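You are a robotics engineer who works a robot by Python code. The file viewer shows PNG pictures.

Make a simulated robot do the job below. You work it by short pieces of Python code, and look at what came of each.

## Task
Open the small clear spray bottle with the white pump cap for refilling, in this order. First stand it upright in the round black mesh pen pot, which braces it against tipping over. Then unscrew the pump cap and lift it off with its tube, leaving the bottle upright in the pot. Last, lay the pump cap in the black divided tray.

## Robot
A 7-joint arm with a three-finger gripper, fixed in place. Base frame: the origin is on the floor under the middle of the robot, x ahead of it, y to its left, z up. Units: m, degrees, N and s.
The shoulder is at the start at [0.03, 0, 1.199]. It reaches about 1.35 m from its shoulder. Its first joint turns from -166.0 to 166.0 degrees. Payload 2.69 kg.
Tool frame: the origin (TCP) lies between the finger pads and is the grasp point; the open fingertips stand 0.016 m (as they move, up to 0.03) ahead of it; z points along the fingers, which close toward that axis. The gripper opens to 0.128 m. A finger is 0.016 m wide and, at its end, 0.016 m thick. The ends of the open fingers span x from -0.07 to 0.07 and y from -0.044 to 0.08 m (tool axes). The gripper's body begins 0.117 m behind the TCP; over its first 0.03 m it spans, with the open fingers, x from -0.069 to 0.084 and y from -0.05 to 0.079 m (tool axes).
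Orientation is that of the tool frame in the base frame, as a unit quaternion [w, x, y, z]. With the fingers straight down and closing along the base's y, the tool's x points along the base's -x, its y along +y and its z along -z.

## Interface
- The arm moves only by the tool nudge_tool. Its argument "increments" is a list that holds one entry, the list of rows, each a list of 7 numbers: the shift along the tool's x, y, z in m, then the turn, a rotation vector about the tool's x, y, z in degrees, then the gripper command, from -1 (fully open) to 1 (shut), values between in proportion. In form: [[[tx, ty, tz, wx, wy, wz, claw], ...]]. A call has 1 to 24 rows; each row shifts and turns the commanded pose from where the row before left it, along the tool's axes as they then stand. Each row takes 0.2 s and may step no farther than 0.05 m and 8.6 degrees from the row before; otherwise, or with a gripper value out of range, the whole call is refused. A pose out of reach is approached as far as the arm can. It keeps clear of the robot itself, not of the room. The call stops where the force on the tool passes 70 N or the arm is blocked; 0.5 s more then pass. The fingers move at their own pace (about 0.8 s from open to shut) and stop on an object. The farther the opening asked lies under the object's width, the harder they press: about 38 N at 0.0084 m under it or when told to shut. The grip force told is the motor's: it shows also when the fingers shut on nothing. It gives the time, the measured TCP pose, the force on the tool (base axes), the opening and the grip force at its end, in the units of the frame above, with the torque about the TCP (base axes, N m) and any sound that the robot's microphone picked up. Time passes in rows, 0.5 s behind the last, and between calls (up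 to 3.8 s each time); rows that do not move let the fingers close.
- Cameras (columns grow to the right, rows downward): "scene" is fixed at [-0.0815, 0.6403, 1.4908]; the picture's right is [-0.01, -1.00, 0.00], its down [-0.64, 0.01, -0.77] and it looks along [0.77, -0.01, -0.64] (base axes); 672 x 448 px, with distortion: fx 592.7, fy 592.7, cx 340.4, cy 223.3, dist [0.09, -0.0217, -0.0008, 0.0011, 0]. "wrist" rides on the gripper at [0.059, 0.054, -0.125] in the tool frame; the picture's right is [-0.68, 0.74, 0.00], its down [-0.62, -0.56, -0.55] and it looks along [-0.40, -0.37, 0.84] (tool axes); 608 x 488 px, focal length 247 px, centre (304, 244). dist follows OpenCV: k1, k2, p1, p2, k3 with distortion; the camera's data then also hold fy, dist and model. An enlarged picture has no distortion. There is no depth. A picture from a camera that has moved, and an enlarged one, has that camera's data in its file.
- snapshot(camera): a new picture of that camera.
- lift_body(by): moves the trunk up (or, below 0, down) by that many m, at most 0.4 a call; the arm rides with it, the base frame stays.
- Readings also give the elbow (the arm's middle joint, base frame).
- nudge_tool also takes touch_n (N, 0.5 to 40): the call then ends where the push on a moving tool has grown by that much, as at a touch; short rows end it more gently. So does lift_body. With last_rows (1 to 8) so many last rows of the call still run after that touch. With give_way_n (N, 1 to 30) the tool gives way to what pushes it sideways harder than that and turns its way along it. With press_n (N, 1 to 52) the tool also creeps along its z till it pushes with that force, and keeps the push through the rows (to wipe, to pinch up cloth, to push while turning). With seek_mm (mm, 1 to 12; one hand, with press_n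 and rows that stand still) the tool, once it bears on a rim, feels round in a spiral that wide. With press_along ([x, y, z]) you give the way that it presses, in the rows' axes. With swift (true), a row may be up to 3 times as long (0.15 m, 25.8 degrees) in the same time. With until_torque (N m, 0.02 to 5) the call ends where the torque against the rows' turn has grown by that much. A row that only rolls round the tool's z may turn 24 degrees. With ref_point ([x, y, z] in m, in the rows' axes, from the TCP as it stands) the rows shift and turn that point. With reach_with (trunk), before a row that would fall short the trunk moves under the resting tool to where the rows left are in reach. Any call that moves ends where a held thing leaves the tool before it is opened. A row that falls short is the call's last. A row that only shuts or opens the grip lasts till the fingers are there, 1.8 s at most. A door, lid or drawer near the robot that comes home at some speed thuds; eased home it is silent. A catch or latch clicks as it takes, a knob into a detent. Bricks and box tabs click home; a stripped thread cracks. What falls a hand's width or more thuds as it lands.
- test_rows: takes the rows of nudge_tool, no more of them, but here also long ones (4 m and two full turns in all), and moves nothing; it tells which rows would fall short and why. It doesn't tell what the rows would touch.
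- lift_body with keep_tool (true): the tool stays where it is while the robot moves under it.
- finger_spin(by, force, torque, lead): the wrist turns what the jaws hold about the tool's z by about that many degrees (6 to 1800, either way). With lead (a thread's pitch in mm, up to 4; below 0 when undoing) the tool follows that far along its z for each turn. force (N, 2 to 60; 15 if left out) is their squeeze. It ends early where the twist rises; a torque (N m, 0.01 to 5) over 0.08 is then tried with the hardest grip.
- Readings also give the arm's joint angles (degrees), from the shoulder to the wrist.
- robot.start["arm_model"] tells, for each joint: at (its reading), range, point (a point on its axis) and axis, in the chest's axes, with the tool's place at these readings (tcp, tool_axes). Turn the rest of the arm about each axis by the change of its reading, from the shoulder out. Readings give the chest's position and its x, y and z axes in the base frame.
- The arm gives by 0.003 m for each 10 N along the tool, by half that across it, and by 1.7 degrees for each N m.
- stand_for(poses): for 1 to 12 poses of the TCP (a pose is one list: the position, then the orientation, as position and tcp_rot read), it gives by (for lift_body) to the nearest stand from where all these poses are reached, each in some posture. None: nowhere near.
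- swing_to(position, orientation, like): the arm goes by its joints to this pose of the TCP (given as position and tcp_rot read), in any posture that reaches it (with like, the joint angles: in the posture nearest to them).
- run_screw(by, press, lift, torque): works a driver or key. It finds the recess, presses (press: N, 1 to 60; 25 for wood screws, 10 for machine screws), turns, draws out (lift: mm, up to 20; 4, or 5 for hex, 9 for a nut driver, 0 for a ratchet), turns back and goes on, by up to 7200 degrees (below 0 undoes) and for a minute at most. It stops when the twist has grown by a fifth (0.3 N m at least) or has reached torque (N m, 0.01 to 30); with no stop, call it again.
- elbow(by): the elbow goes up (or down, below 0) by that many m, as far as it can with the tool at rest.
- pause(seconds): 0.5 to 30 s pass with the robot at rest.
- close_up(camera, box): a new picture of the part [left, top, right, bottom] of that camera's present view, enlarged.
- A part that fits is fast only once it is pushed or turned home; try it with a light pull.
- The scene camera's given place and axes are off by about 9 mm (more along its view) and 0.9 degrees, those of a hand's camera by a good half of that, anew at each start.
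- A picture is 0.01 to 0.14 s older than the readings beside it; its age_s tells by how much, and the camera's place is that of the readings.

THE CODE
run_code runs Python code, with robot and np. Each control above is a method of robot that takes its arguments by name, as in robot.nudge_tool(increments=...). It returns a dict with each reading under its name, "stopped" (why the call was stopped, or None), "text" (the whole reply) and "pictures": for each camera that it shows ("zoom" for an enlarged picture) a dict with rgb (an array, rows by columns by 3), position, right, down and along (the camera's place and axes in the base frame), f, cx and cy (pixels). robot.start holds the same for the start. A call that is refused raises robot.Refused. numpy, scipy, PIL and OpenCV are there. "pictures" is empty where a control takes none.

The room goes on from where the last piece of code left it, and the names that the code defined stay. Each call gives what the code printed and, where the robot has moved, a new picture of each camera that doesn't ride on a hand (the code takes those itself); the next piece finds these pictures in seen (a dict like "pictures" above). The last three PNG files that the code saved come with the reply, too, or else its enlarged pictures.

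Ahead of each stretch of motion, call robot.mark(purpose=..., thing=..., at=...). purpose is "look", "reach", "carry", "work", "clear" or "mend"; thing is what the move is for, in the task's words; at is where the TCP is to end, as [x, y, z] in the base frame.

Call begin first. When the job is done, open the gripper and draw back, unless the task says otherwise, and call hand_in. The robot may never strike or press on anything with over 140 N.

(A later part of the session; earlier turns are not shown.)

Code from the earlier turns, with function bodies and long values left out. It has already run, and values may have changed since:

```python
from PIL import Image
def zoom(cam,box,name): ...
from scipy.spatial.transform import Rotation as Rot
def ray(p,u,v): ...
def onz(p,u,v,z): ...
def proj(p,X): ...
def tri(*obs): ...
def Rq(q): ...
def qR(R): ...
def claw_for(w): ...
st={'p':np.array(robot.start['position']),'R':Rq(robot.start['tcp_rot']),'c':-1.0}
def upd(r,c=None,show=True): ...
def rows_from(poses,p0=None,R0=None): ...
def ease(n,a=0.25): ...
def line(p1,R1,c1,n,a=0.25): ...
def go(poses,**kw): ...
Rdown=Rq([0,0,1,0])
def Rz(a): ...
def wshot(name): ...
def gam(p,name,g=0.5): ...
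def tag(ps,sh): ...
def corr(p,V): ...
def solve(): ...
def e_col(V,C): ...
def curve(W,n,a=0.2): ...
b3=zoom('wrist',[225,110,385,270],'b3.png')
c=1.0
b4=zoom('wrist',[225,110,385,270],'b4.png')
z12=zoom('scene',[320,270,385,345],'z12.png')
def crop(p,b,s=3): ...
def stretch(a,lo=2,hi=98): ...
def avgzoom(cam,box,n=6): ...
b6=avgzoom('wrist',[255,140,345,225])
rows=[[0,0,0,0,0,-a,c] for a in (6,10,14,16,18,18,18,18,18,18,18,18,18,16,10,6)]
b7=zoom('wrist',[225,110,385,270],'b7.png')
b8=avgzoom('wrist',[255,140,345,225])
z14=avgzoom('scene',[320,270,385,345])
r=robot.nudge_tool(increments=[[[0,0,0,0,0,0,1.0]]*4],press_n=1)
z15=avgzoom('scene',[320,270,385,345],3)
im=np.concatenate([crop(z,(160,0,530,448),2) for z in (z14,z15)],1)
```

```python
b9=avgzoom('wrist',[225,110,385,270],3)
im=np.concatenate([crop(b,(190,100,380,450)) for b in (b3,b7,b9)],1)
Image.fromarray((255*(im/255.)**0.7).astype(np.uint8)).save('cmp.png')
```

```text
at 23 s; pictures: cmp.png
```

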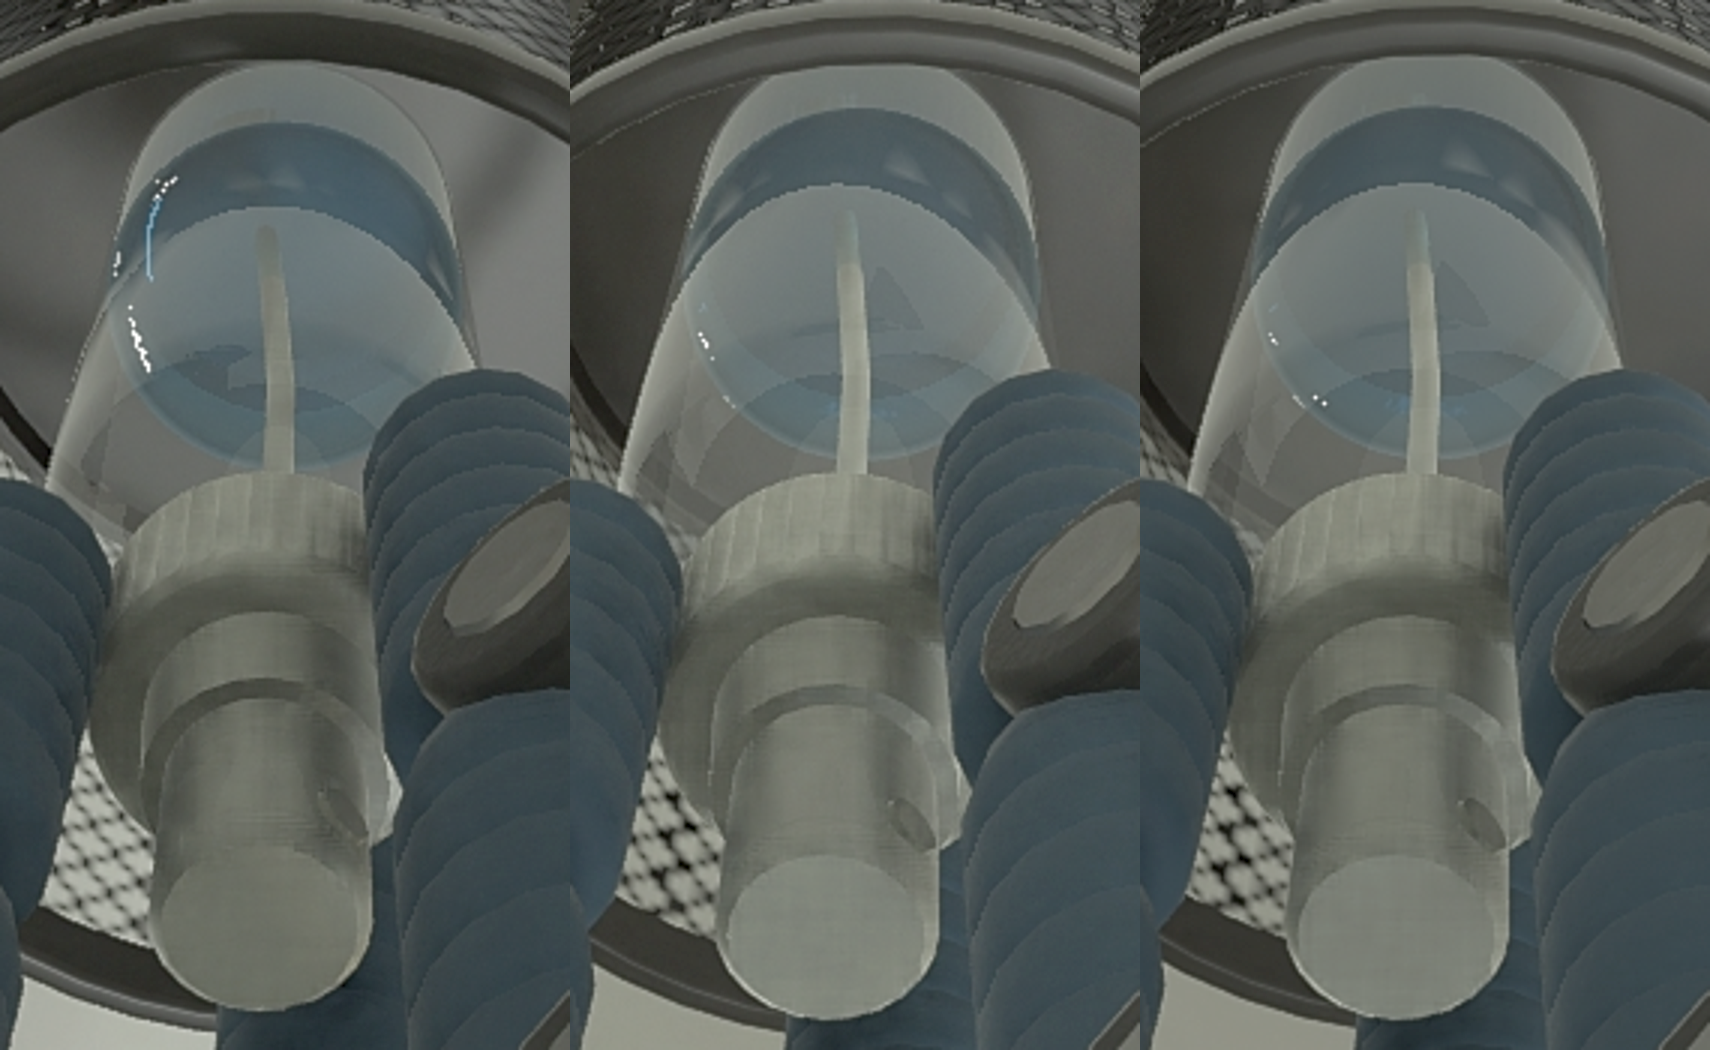

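```python
co=claw_for(0.036)
R0=st['R']; p0=st['p'].copy()
yaw0=-210.0
print((Rz(yaw0).inv()*R0).as_rotvec(degrees=True))
rows=[[0,0,0,0,0,0,co]]+[[0,0,0,0,0,a,co] for a in [10,20]+[23.5]*11+[18,8.5]]+[[0,0,0,0,0,0,claw_for(0.028)],[0,0,0,0,0,0,claw_for(0.018)],[0,0,0,0,0,0,1.0]]
print(sum(r[5] for r in rows),len(rows))
r=robot.nudge_tool(increments=[rows]); upd(r,1.0)
print(st['R'].apply([0,0,1]))
b10=avgzoom('wrist',[225,110,385,270],3); Image.fromarray(b10['rgb']).save('b10.png')
z16=avgzoom('scene',[320,240,385,315],3); gam(z16,'z16.png',0.7)
```

```text
[ 0.0514  0.251  -0.0178]
315.0 19
time: 29.0
position: [0.5076, 0.6164, 0.9363]
tcp_rot: [-0.003, 0.793, 0.609, -0.001]
force: [0.2, 0.2, 0.0]
mean force: [0.19, -0.14, 0.17]
moment: [0.02, 0.03, -0.02]
width: 0.0237
gripper_force: 37.5
joint angles: [-52.1, 29.3, 28.0, 78.5, 0.6, 44.1, 156.6]
elbow: [0.2708, 0.3119, 1.5492]
joints allow a turn about the tool's z of: [10.0, -330.0]
trunk travel left (down, up): [-0.146, 0.204]
chest position: [-0.0002, -0.0007, 1.1993]
chest axes: [[1.0, 0.0004, -0.0001], [-0.0004, 1.0, 0.0], [0.0001, 0.0, 1.0]]
[-0.0052  0.0035 -1.    ]
at 29 s; pictures: scene, b10.png, z16.png
```

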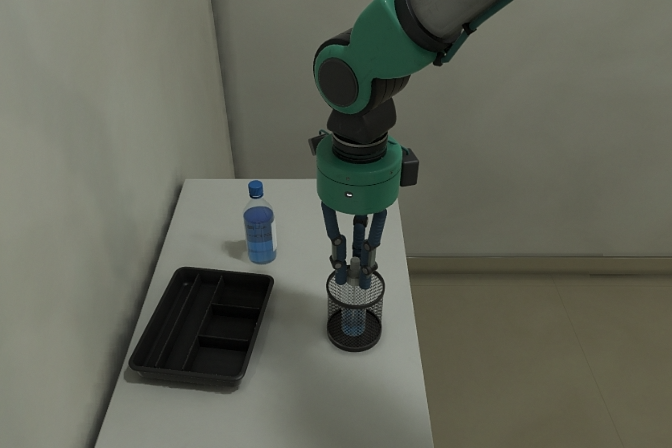

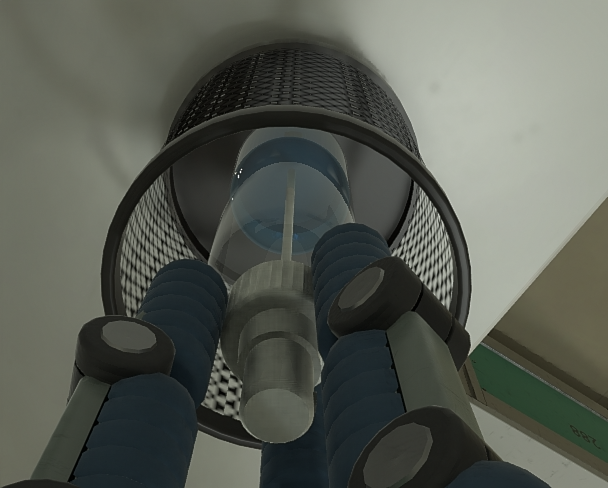

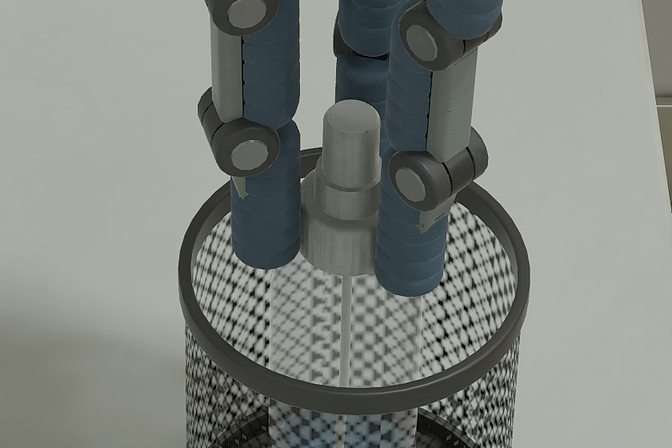

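```python
R0=st['R']
dp=R0.inv().apply([-0.003,-0.0025,0]); dp[2]=0
# lean the tool back by what the arm gives under the load
dw=R0.inv().apply(np.degrees([-0.013,0.0,0])); dw[2]=0
print((R0*Rot.from_rotvec(dw,degrees=True)).apply([0,0,1]))
rows=[[*map(float,dp*k),*map(float,dw*k),1.0] for k in (0.25,0.3,0.25,0.15,0.05,0,0)]+[[0,0,0,0,0,-a,1.0] for a in (3,5,8,12,14,14,14,12,8)]
r=robot.nudge_tool(increments=[rows],press_n=50); upd(r,1.0)
print(st['R'].apply([0,0,1]))
b11=avgzoom('wrist',[225,110,385,270],3)
z17=avgzoom('scene',[320,240,385,315],3)
im=np.concatenate([crop(b,(190,100,380,460)) for b in (b10,b11)],1)
Image.fromarray((255*(im/255.)**0.7).astype(np.uint8)).save('cmp.png')
im=np.concatenate([crop(z,(160,0,540,448),2) for z in (z16,z17)],1)
Image.fromarray((255*(im/255.)**0.7).astype(np.uint8)).save('cmp2.png')
```

```text
[-0.0052 -0.0095 -0.9999]
time: 32.6
position: [0.5075, 0.6181, 0.9354]
tcp_rot: [0.004, 0.134, 0.991, 0.006]
force: [-0.1, 1.1, 50.3]
moment: [0.09, 0.06, -0.23]
width: 0.0237
gripper_force: 37.0
joint angles: [-52.4, 29.5, 28.2, 78.3, -0.2, 43.3, 68.0]
elbow: [0.2679, 0.3111, 1.547]
joints allow a turn about the tool's z of: [100.0, -240.0]
trunk travel left (down, up): [-0.146, 0.204]
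chest position: [-0.0008, -0.0019, 1.1977]
chest axes: [[1.0, 0.0004, 0.0012], [-0.0004, 1.0, 0.0013], [-0.0012, -0.0013, 1.0]]
[ 0.0095  0.0108 -0.9999]
at 33 s; pictures: scene, cmp.png, cmp2.png
```

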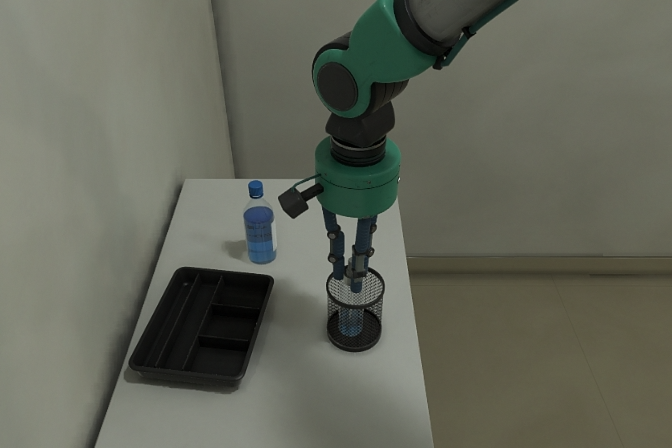

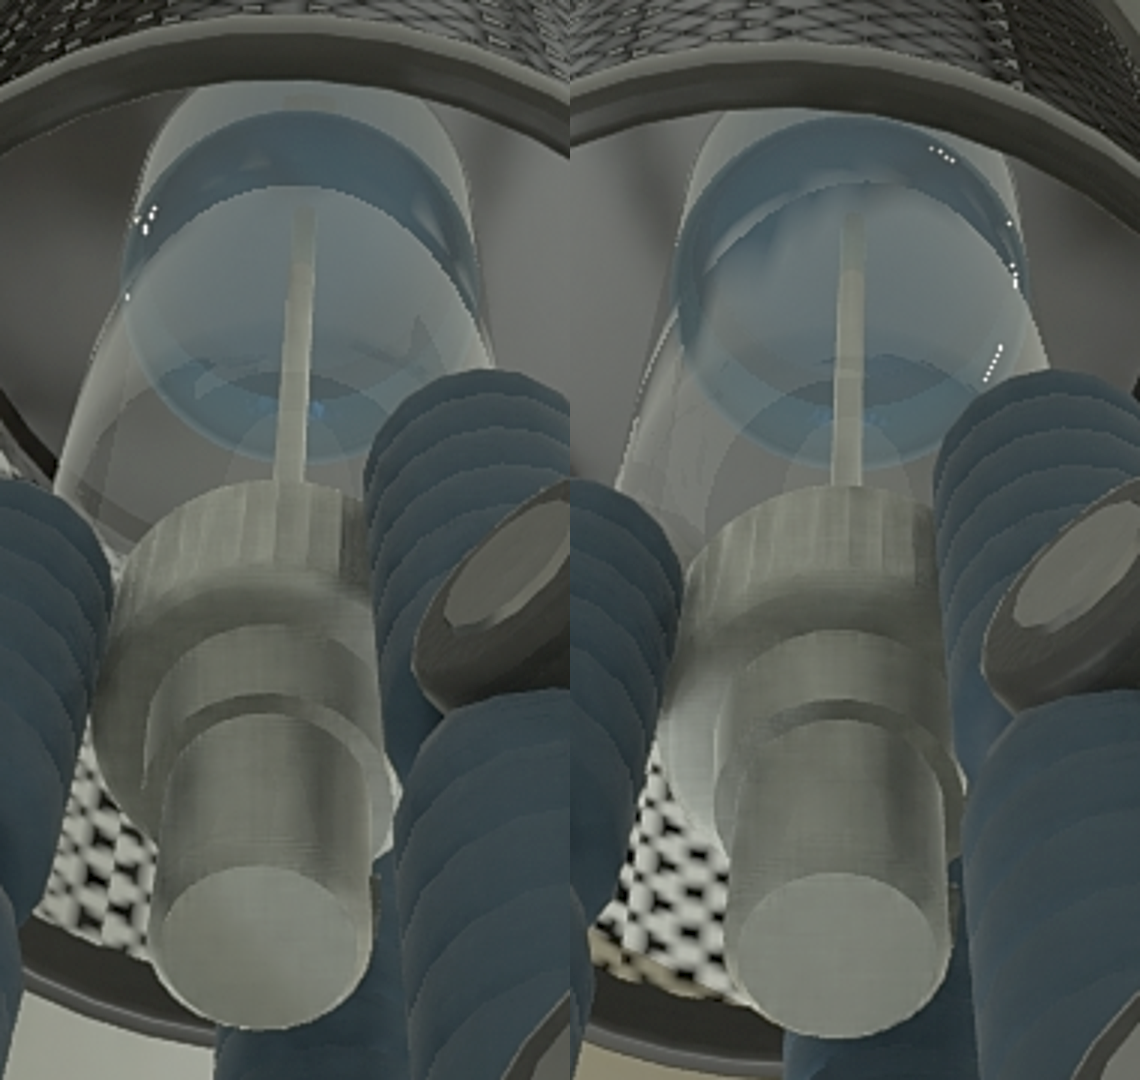

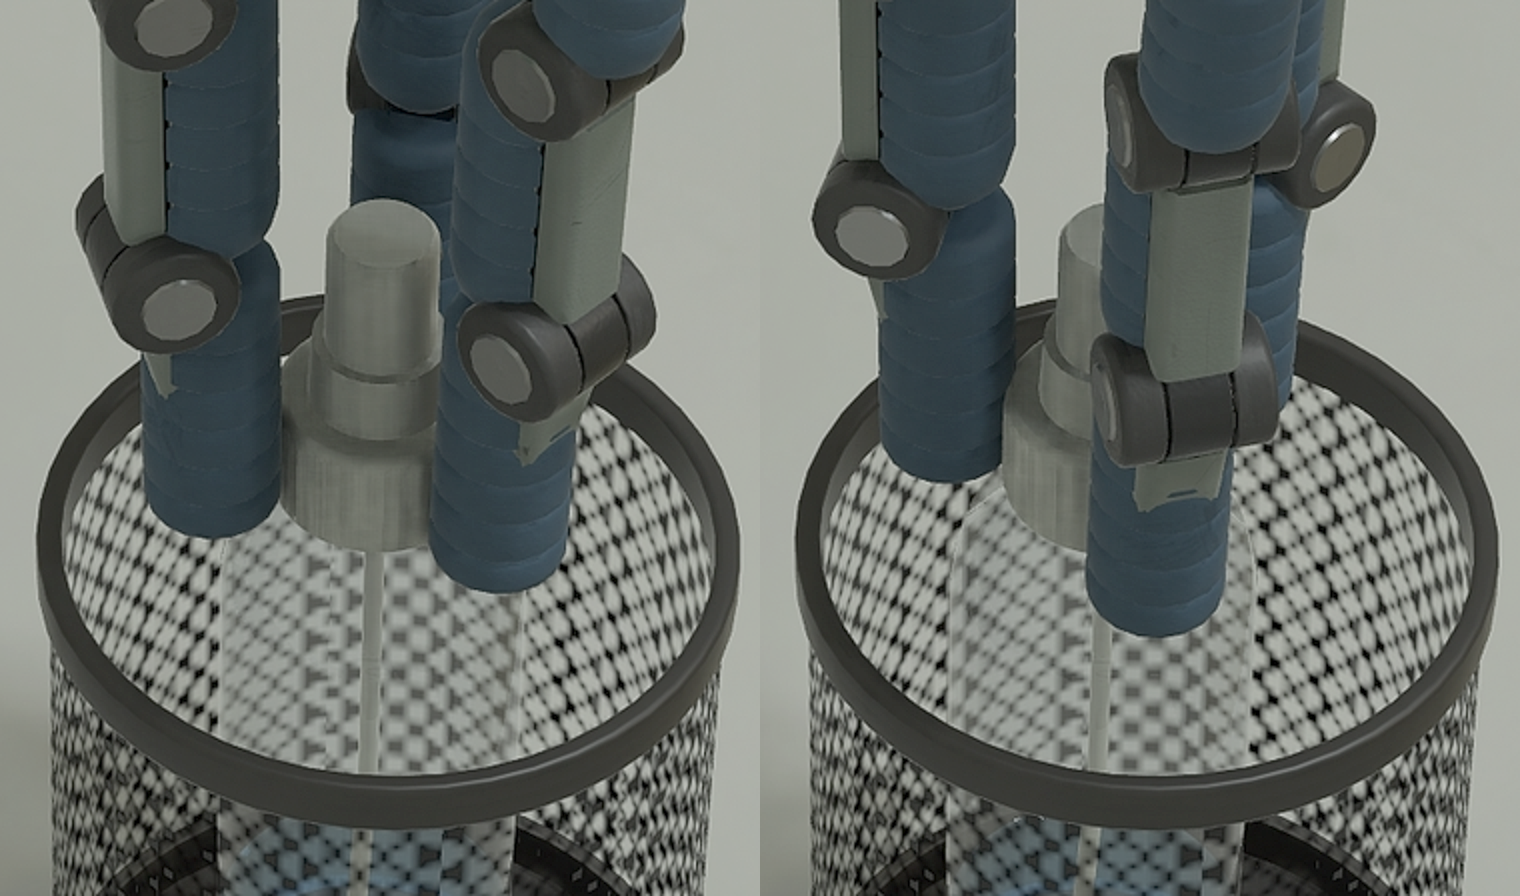

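```python
R0=st['R']
dp=R0.inv().apply([-0.001,-0.0015,0]); dp[2]=0.0047
dw=R0.inv().apply(np.degrees([-0.011,0.009,0])); dw[2]=0
print((R0*Rot.from_rotvec(dw,degrees=True)).apply([0,0,1]))
rows=[[*map(float,dp*k),*map(float,dw*k),1.0] for k in (0.3,0.3,0.25,0.15)]+[[0,0,0,0,0,-a,1.0] for a in (3,6,9,9,8,5)]
r=robot.nudge_tool(increments=[rows]); upd(r,1.0)
print(st['R'].apply([0,0,1]))
b12=avgzoom('wrist',[225,110,385,270],3)
z18=avgzoom('scene',[320,240,385,315],3)
im=np.concatenate([crop(b,(190,100,380,460)) for b in (b11,b12)],1)
Image.fromarray((255*(im/255.)**0.7).astype(np.uint8)).save('cmp.png')
im=np.concatenate([crop(z,(160,0,540,448),2) for z in (z16,z18)],1)
Image.fromarray((255*(im/255.)**0.7).astype(np.uint8)).save('cmp2.png')
```

```text
[ 0.0005 -0.0002 -1.    ]
time: 35.0
position: [0.5065, 0.6188, 0.9323]
tcp_rot: [0.002, -0.215, 0.977, 0.0]
force: [0.7, 2.3, 54.3]
moment: [0.1, -0.04, -0.07]
width: 0.0237
gripper_force: 36.5
joint angles: [-52.4, 30.0, 28.1, 77.8, -0.3, 44.1, 27.8]
elbow: [0.2724, 0.3124, 1.5456]
joints allow a turn about the tool's z of: [140.0, -200.0]
trunk travel left (down, up): [-0.146, 0.204]
chest position: [-0.0009, -0.0019, 1.1978]
chest axes: [[1.0, 0.0004, 0.0013], [-0.0004, 1.0, 0.0013], [-0.0013, -0.0013, 1.0]]
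[ 0.0039  0.0009 -1.    ]
at 35 s; pictures: scene, cmp.png, cmp2.png
```

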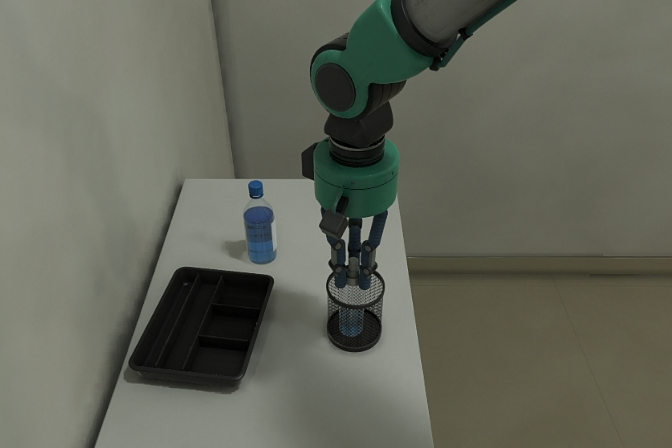

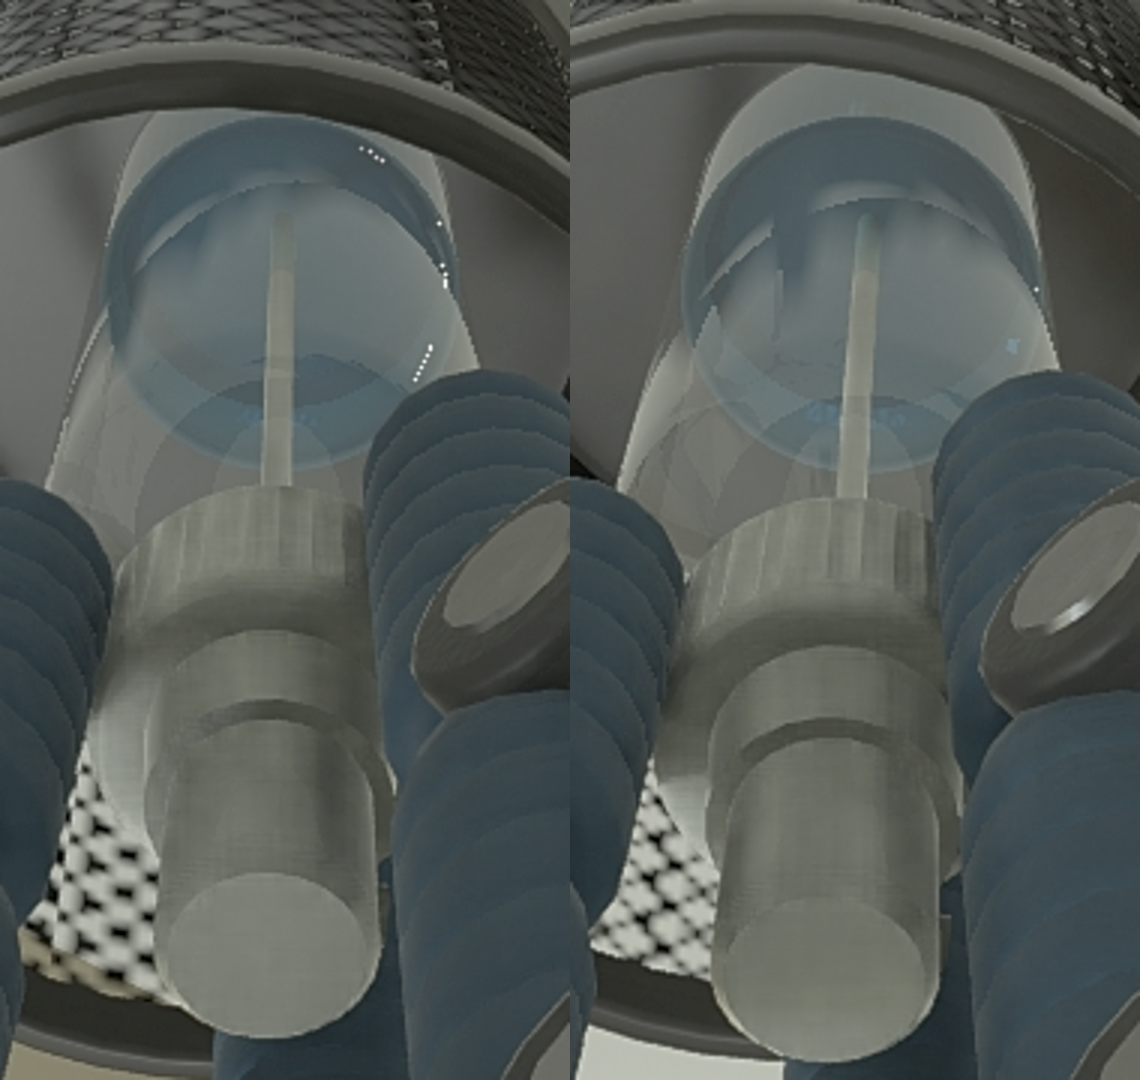

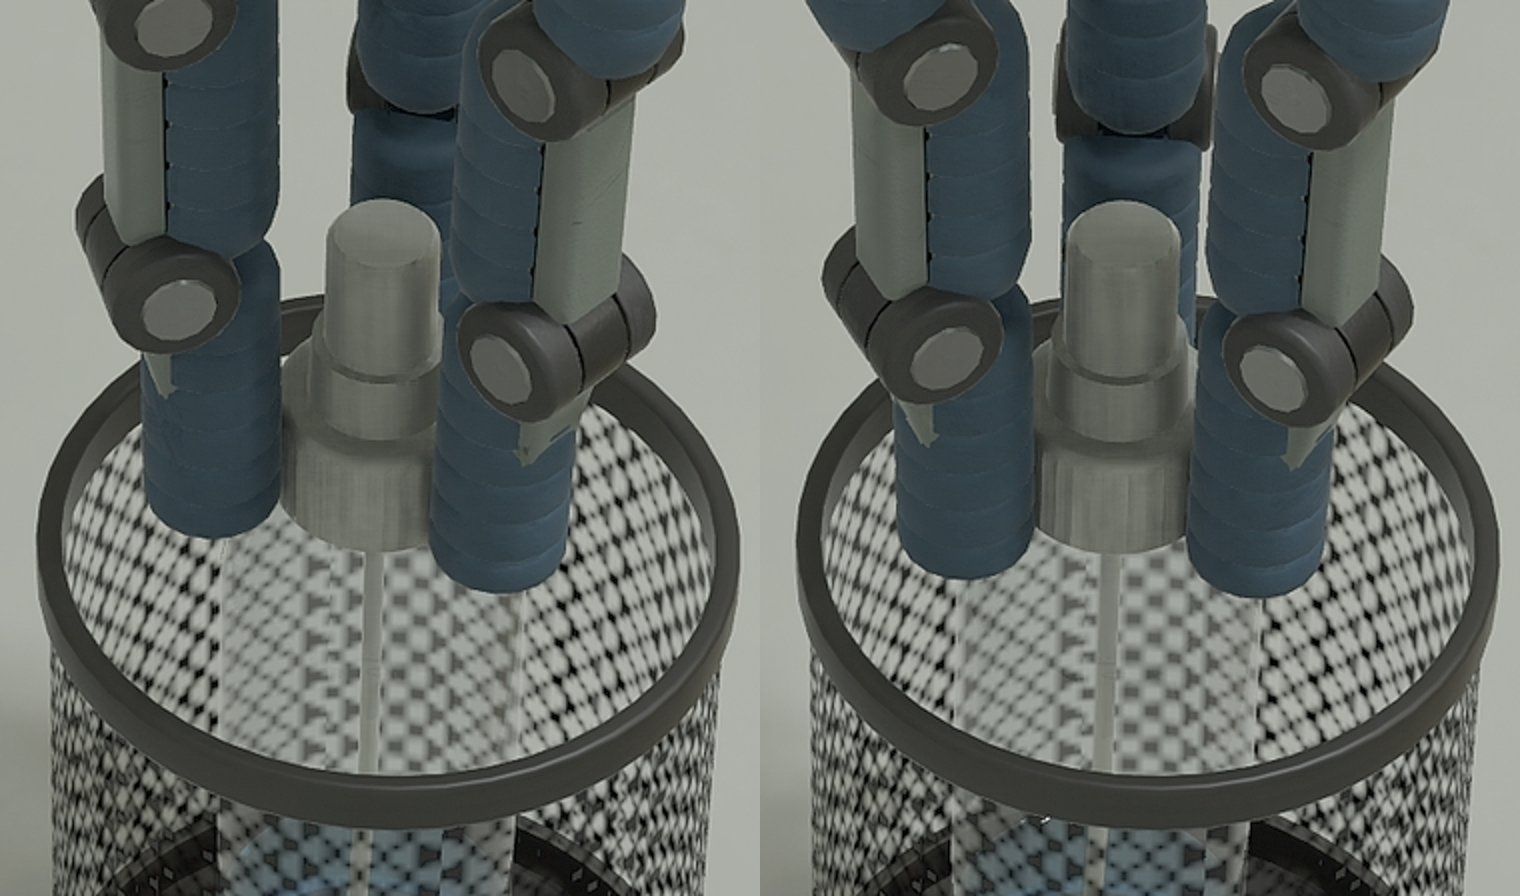

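```python
rows=[[0,0,0,0,0,-a,1.0] for a in (3,6,9,12,15,15,15,15,15,10,5)]
print(sum(r[5] for r in rows))
r=robot.nudge_tool(increments=[rows],press_n=44,until_torque=0.09); upd(r,1.0)
print(st['R'].apply([0,0,1]))
b13=avgzoom('wrist',[225,110,385,270],3)
z19=avgzoom('scene',[320,240,385,315],3)
def cmpw(*L):
    im=np.concatenate([crop(b,(190,100,380,470)) for b in L],1)
    Image.fromarray((255*(im/255.)**0.7).astype(np.uint8)).save('cmp.png')
def cmps(*L):
    im=np.concatenate([crop(z,(160,0,540,448),2) for z in L],1)
    Image.fromarray((255*(im/255.)**0.7).astype(np.uint8)).save('cmp2.png')
cmpw(b12,b13); cmps(z18,z19)
```

```text
-120
time: 37.7
position: [0.5063, 0.6179, 0.9327]
tcp_rot: [-0.002, 0.954, -0.301, 0.001]
force: [0.5, 2.2, 43.9]
moment: [0.3, -0.03, -0.08]
width: 0.0237
gripper_force: 37.0
joint angles: [-52.4, 29.7, 28.2, 78.0, -0.2, 43.9, -92.4]
elbow: [0.2717, 0.3131, 1.5427]
joints allow a turn about the tool's z of: [260.0, -80.0]
trunk travel left (down, up): [-0.146, 0.204]
chest position: [-0.0006, -0.0016, 1.1978]
chest axes: [[1.0, 0.0004, 0.001], [-0.0004, 1.0, 0.0011], [-0.001, -0.0011, 1.0]]
[ 0.0031  0.0032 -1.    ]
at 38 s; pictures: scene, cmp.png, cmp2.png
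```

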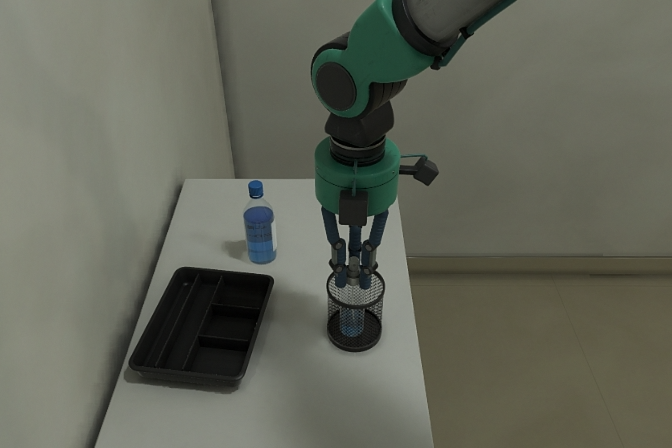

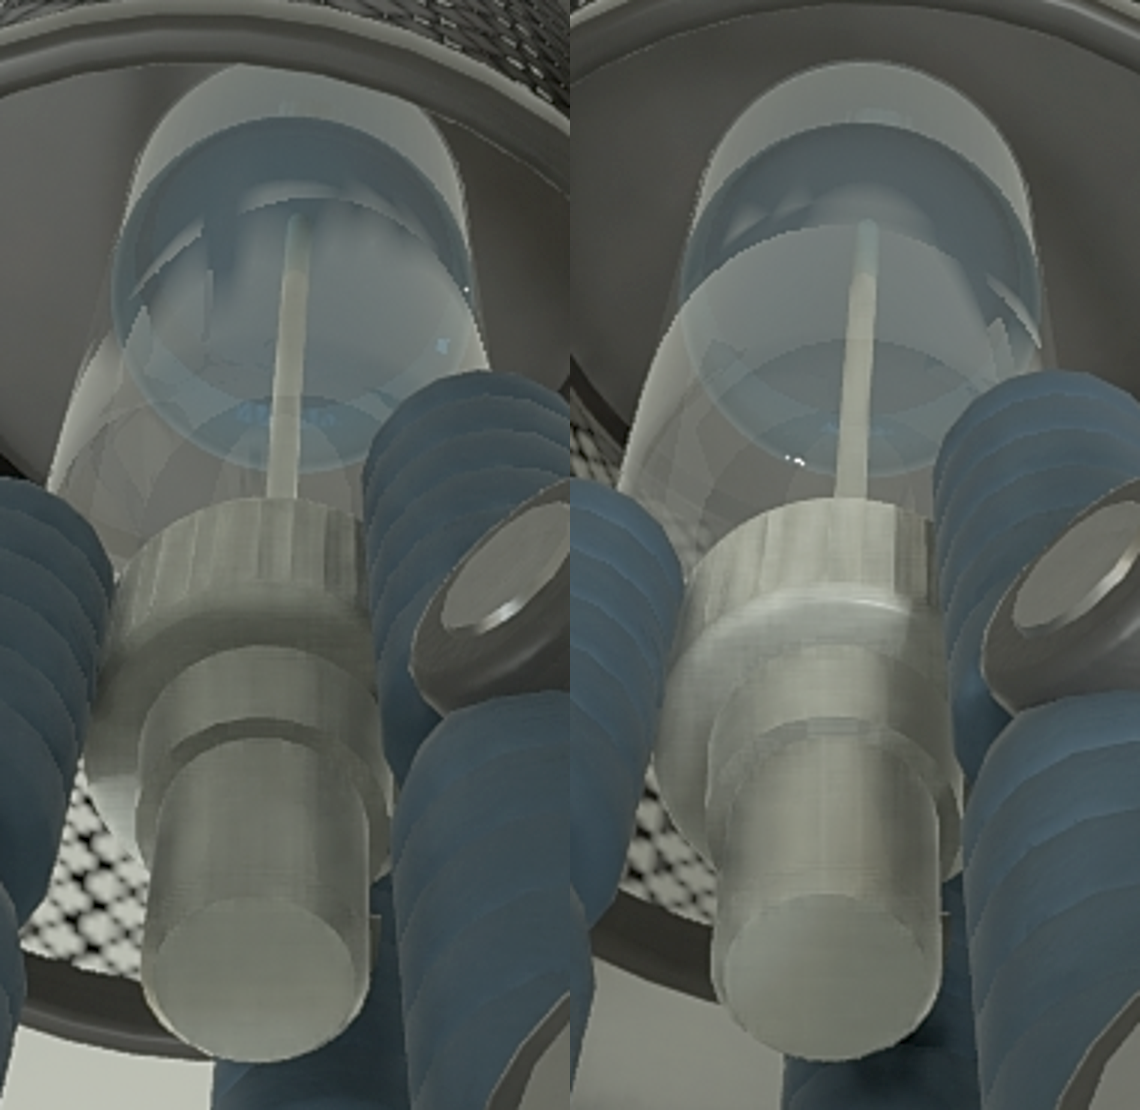

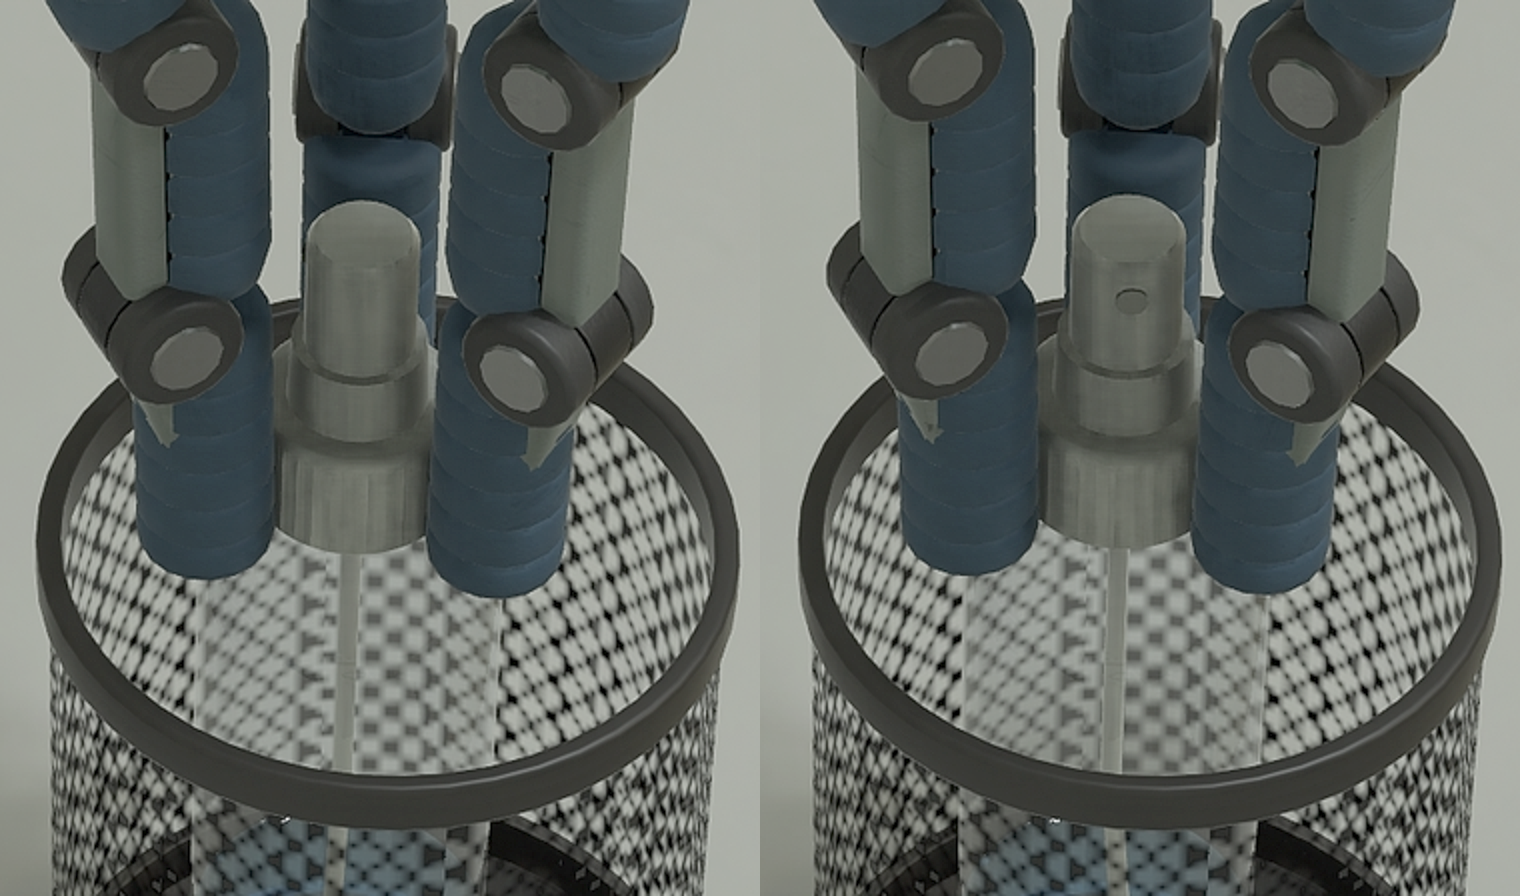

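```python
rows=[[0,0,0,0,0,-a,1.0] for a in (8,14,18,16,12,6)]
r=robot.nudge_tool(increments=[rows],press_n=32); upd(r,1.0)
z20=avgzoom('scene',[320,240,385,315],3)
r=robot.nudge_tool(increments=[[[0,0,0,0,0,0,1.0]]*4],press_n=1); upd(r,1.0)
print(st['R'].apply([0,0,1]))
b14=avgzoom('wrist',[225,110,385,270],3)
z21=avgzoom('scene',[320,240,385,315],3)
cmpw(b13,b14); cmps(z16,z20,z21)
```

```text
time: 39.3
position: [0.506, 0.6161, 0.9319]
tcp_rot: [0.001, 0.944, 0.331, 0.0]
force: [0.6, 3.2, 32.0]
moment: [0.26, -0.13, -0.07]
width: 0.0237
gripper_force: 36.3
joint angles: [-52.3, 29.5, 28.3, 78.1, -0.1, 44.1, -166.2]
elbow: [0.2686, 0.311, 1.5436]
joints allow a turn about the tool's z of: [330.0, 0.0]
trunk travel left (down, up): [-0.146, 0.204]
chest position: [-0.0006, -0.0016, 1.1988]
chest axes: [[1.0, 0.0004, 0.0006], [-0.0004, 1.0, 0.0008], [-0.0006, -0.0008, 1.0]]
time: 40.3
position: [0.5035, 0.6127, 0.9341]
tcp_rot: [0.006, 0.942, 0.335, -0.004]
force: [0.7, 0.9, 2.5]
mean force: [0.86, 2.05, 11.36]
moment: [0.12, -0.1, 0.01]
width: 0.0237
gripper_force: 36.3
joint angles: [-52.4, 29.4, 28.2, 78.3, -0.5, 44.9, -166.4]
elbow: [0.2705, 0.3117, 1.5447]
joints allow a turn about the tool's z of: [330.0, 0.0]
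trunk travel left (down, up): [-0.146, 0.204]
chest position: [-0.0002, 0.0002, 1.1978]
chest axes: [[1.0, 0.0004, -0.0001], [-0.0004, 1.0, -0.0001], [0.0001, 0.0001, 1.0]]
[-0.0035 -0.014  -0.9999]
at 40 s; pictures: scene, cmp.png
```

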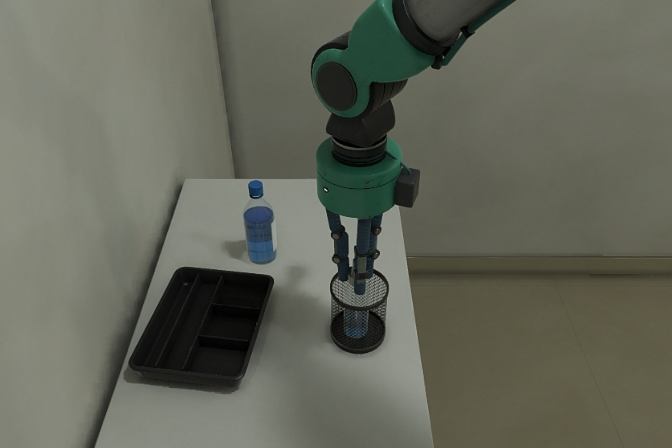

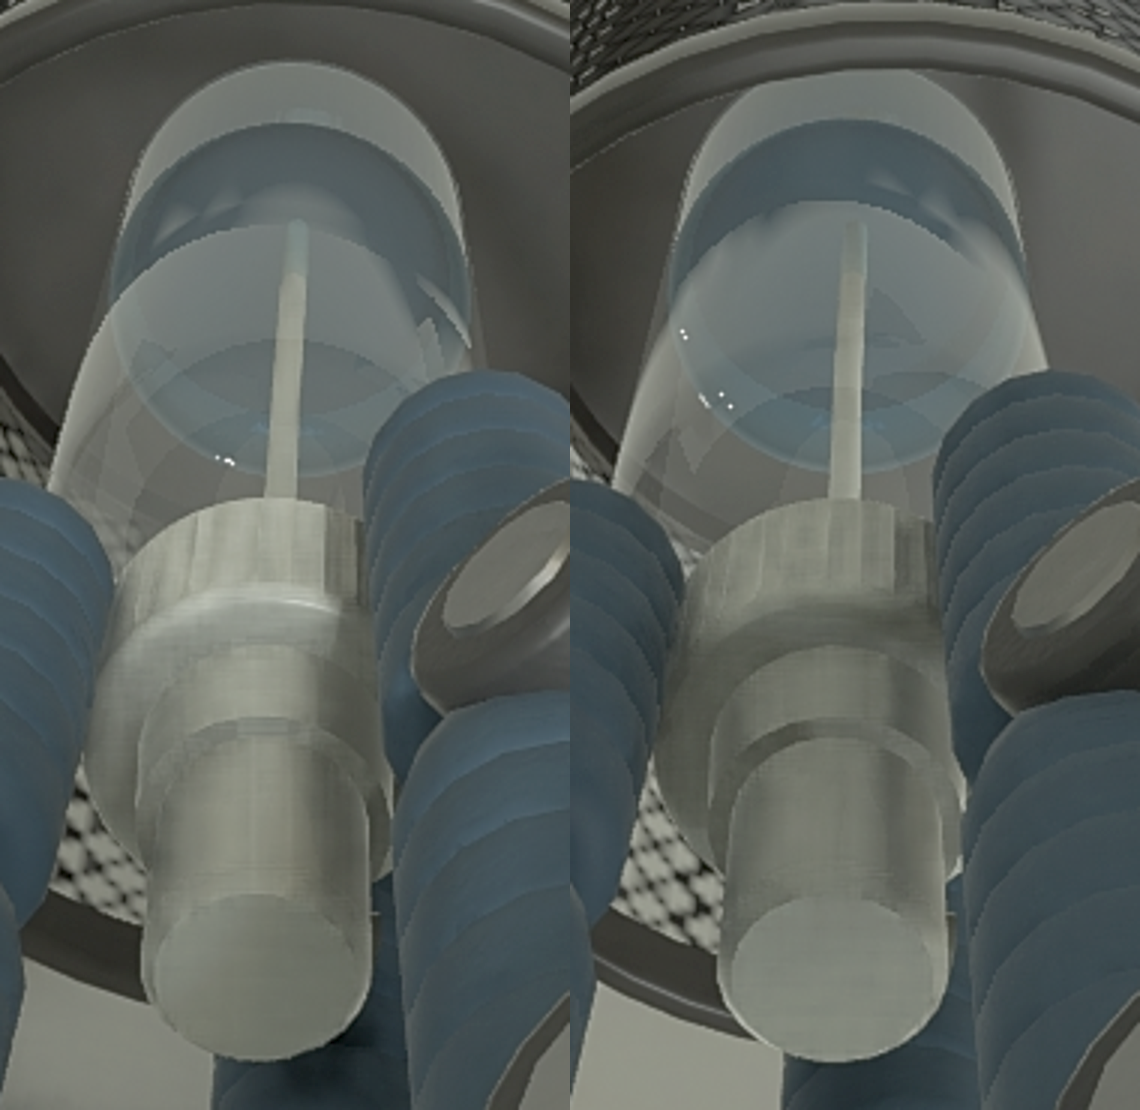

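```python
def yaw_of(R):
    m=(Rdown.inv()*R).as_matrix(); return np.degrees(np.arctan2(m[1,0]-m[0,1],m[0,0]+m[1,1]))
def rewind(total,dz,dxy=(0,0)):
    R0=st['R']; dw=(R0.inv()*Rz(yaw_of(R0))).as_rotvec(degrees=True); dp=R0.inv().apply([*dxy,dz])
    n=int(np.ceil((total-56)/23.5))
    rows=[[0,0,0,0,0,0,co],[*map(float,dp),float(dw[0]),float(dw[1]),8,co]]+[[0,0,0,0,0,a,co] for a in [20]+[(total-56)/n]*n+[19,9]]+[[0,0,0,0,0,0,claw_for(0.028)],[0,0,0,0,0,0,1.0]]
    r=robot.nudge_tool(increments=[rows]); upd(r,1.0); print(st['R'].apply([0,0,1])); return r
DP=np.array([-0.0022,-0.0026,0]); DW=np.degrees([-0.010,0.003,0])
def stroke(total,N=30):
    R0=st['R']; dp=R0.inv().apply(DP); dp[2]=0; dw=R0.inv().apply(DW); dw[2]=0
    n=int(np.ceil((total-42)/21))
    rows=[[*map(float,dp*k),*map(float,dw*k),1.0] for k in (0.3,0.35,0.25,0.1)]+[[0,0,0,0,0,-a,1.0] for a in [7,14]+[(total-42)/n]*n+[14,7]]
    r=robot.nudge_tool(increments=[rows],press_n=N); upd(r,1.0); print(st['R'].apply([0,0,1])); return r
robot.mark(purpose='work',thing='white pump cap',at=[0.5035,0.6127,0.939])
r=rewind(326,0.003)
b15=avgzoom('wrist',[225,110,385,270],3); z22=avgzoom('scene',[320,240,385,315],3)
if r['stopped'] is None and 0.022<r['width']<0.026:
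    r=stroke(324)
b16=avgzoom('wrist',[225,110,385,270],3); z23=avgzoom('scene',[320,240,385,315],3)
cmpw(b15,b16); cmps(z22,z23)
```

```text
time: 45.7
position: [0.5039, 0.6116, 0.9369]
tcp_rot: [-0.001, 0.805, 0.594, -0.004]
force: [0.4, 0.9, 1.3]
mean force: [0.16, -0.02, 0.46]
moment: [-0.03, -0.04, -0.02]
width: 0.0233
gripper_force: 37.6
joint angles: [-52.2, 28.7, 28.9, 78.2, 0.2, 44.7, 159.1]
elbow: [0.2677, 0.3073, 1.5501]
joints allow a turn about the tool's z of: [10.0, -330.0]
trunk travel left (down, up): [-0.145, 0.205]
chest position: [-0.0002, 0.0001, 1.198]
chest axes: [[1.0, 0.0004, -0.0001], [-0.0004, 1.0, -0.0001], [0.0001, 0.0001, 1.0]]
[-0.0076 -0.0031 -1.    ]
time: 51.5
position: [0.5028, 0.6126, 0.938]
tcp_rot: [0.003, 0.949, 0.315, -0.002]
force: [-0.3, 0.4, 31.2]
moment: [0.0, 0.08, -0.05]
width: 0.0238
gripper_force: 37.4
joint angles: [-52.4, 28.7, 29.0, 78.1, -0.2, 44.6, -164.2]
elbow: [0.2679, 0.3077, 1.549]
joints allow a turn about the tool's z of: [330.0, 0.0]
trunk travel left (down, up): [-0.145, 0.205]
chest position: [-0.0013, -0.0003, 1.1983]
chest axes: [[1.0, 0.0004, 0.0007], [-0.0004, 1.0, 0.0007], [-0.0007, -0.0007, 1.0]]
[-0.0019 -0.007  -1.    ]
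at 51 s; pictures: scene, cmp.png, cmp2.png
```

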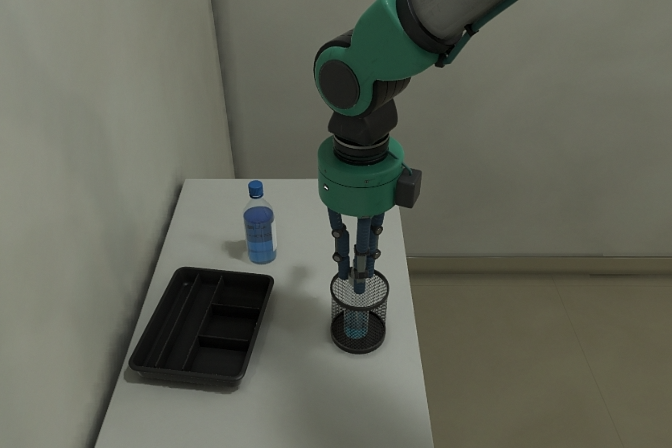

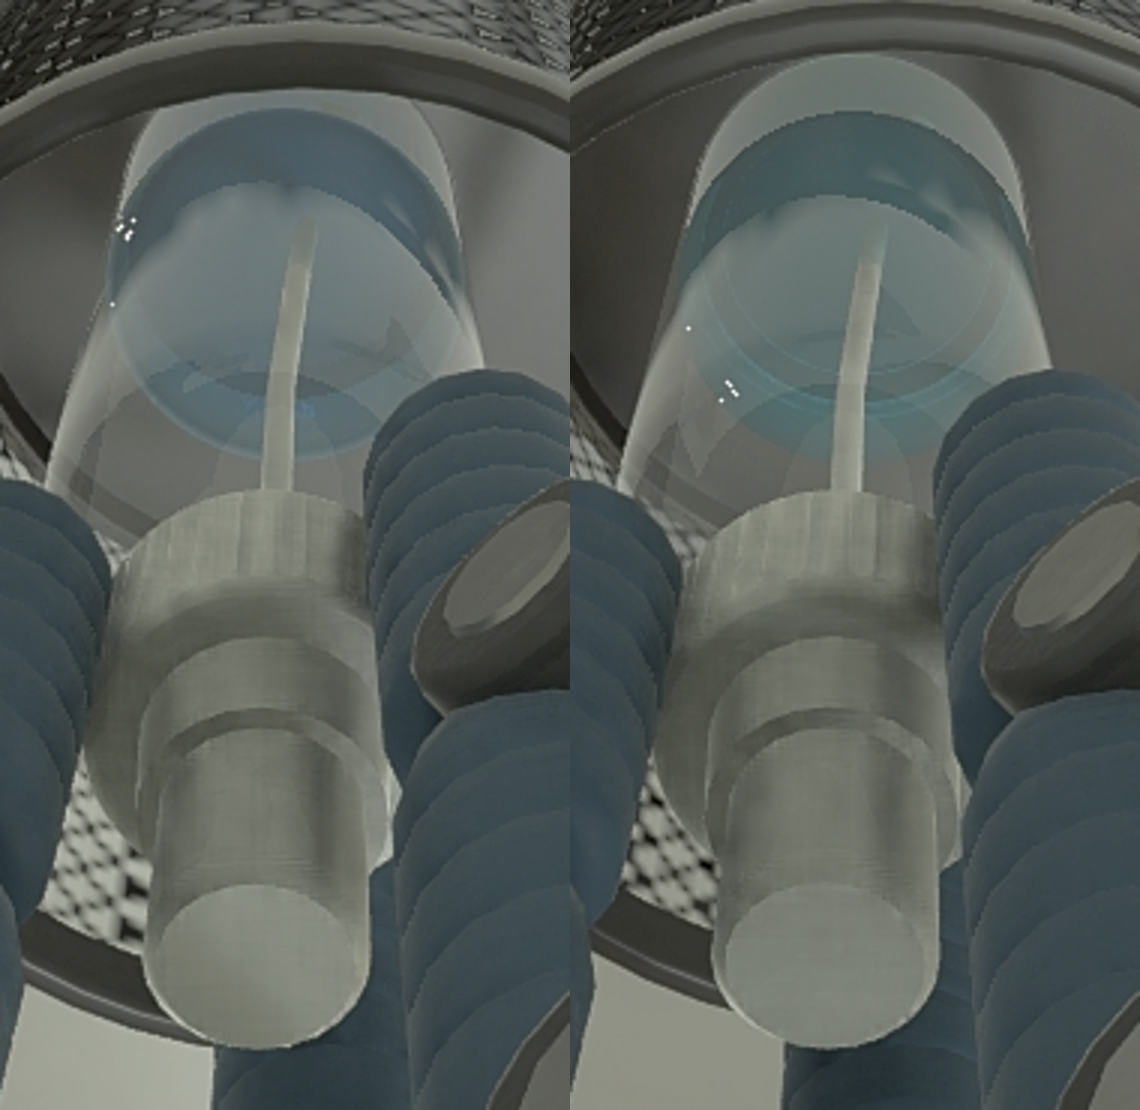

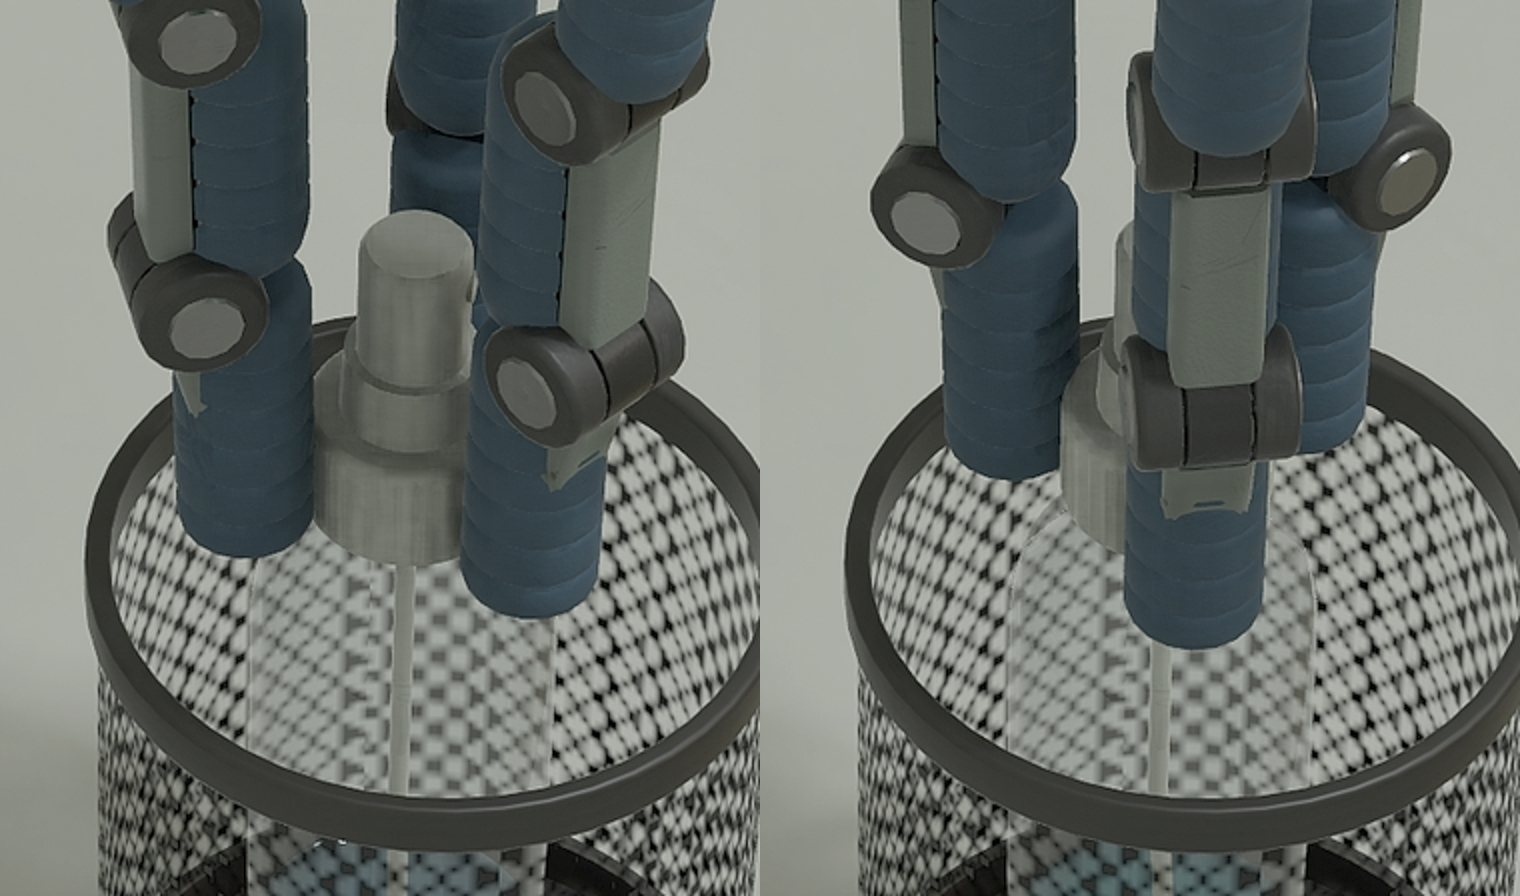

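```python
robot.mark(purpose='work',thing='white pump cap',at=[0.503,0.6125,0.947])
R0=st['R']; dp=R0.inv().apply(-DP*0.9+np.array([0,0,0.0095])); dw=R0.inv().apply(-DW); dw[2]=0
up=R0.inv().apply([0,0,0.0025])
rows=[[*map(float,dp*k),*map(float,dw*k),1.0] for k in (0.25,0.25,0.25,0.25)]+[[*map(float,up),0,0,0,1.0]]*3
r=robot.nudge_tool(increments=[rows]); upd(r,1.0); print(st['R'].apply([0,0,1]))
b17=avgzoom('wrist',[225,110,385,270],3); z24=avgzoom('scene',[320,240,385,315],3)
cmpw(b16,b17); cmps(z23,z24)
z25=zoom('scene',[305,235,405,360],'z25.png')
```

```text
time: 53.2
position: [0.5023, 0.6131, 0.9379]
tcp_rot: [0.004, 0.948, 0.317, -0.004]
force: [-0.9, -0.4, 0.2]
moment: [0.01, 0.02, 0.01]
width: 0.0238
gripper_force: 38.2
joint angles: [-52.4, 28.6, 28.9, 78.1, -0.2, 45.0, -164.4]
elbow: [0.2678, 0.3062, 1.5494]
joints allow a turn about the tool's z of: [330.0, 0.0]
trunk travel left (down, up): [-0.146, 0.204]
chest position: [0.0004, -0.0007, 1.1977]
chest axes: [[1.0, 0.0004, -0.0001], [-0.0004, 1.0, -0.0001], [0.0001, 0.0001, 1.0]]
[-0.0051 -0.0101 -0.9999]
z25.png {'position': array([-0.0815,  0.6403,  1.4908]), 'right': array([-0.0096, -1.    ,  0.    ]), 'down': array([-0.6405,  0.0062, -0.7679]), 'along': array([ 0.7679, -0.0074, -0.6406]), 'f': 2133.8, 'cx': 283.6, 'cy': -42.2, 'age_s': 0.108}
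at 53 s; pictures: scene, cmp.png, cmp2.png, z25.png
```

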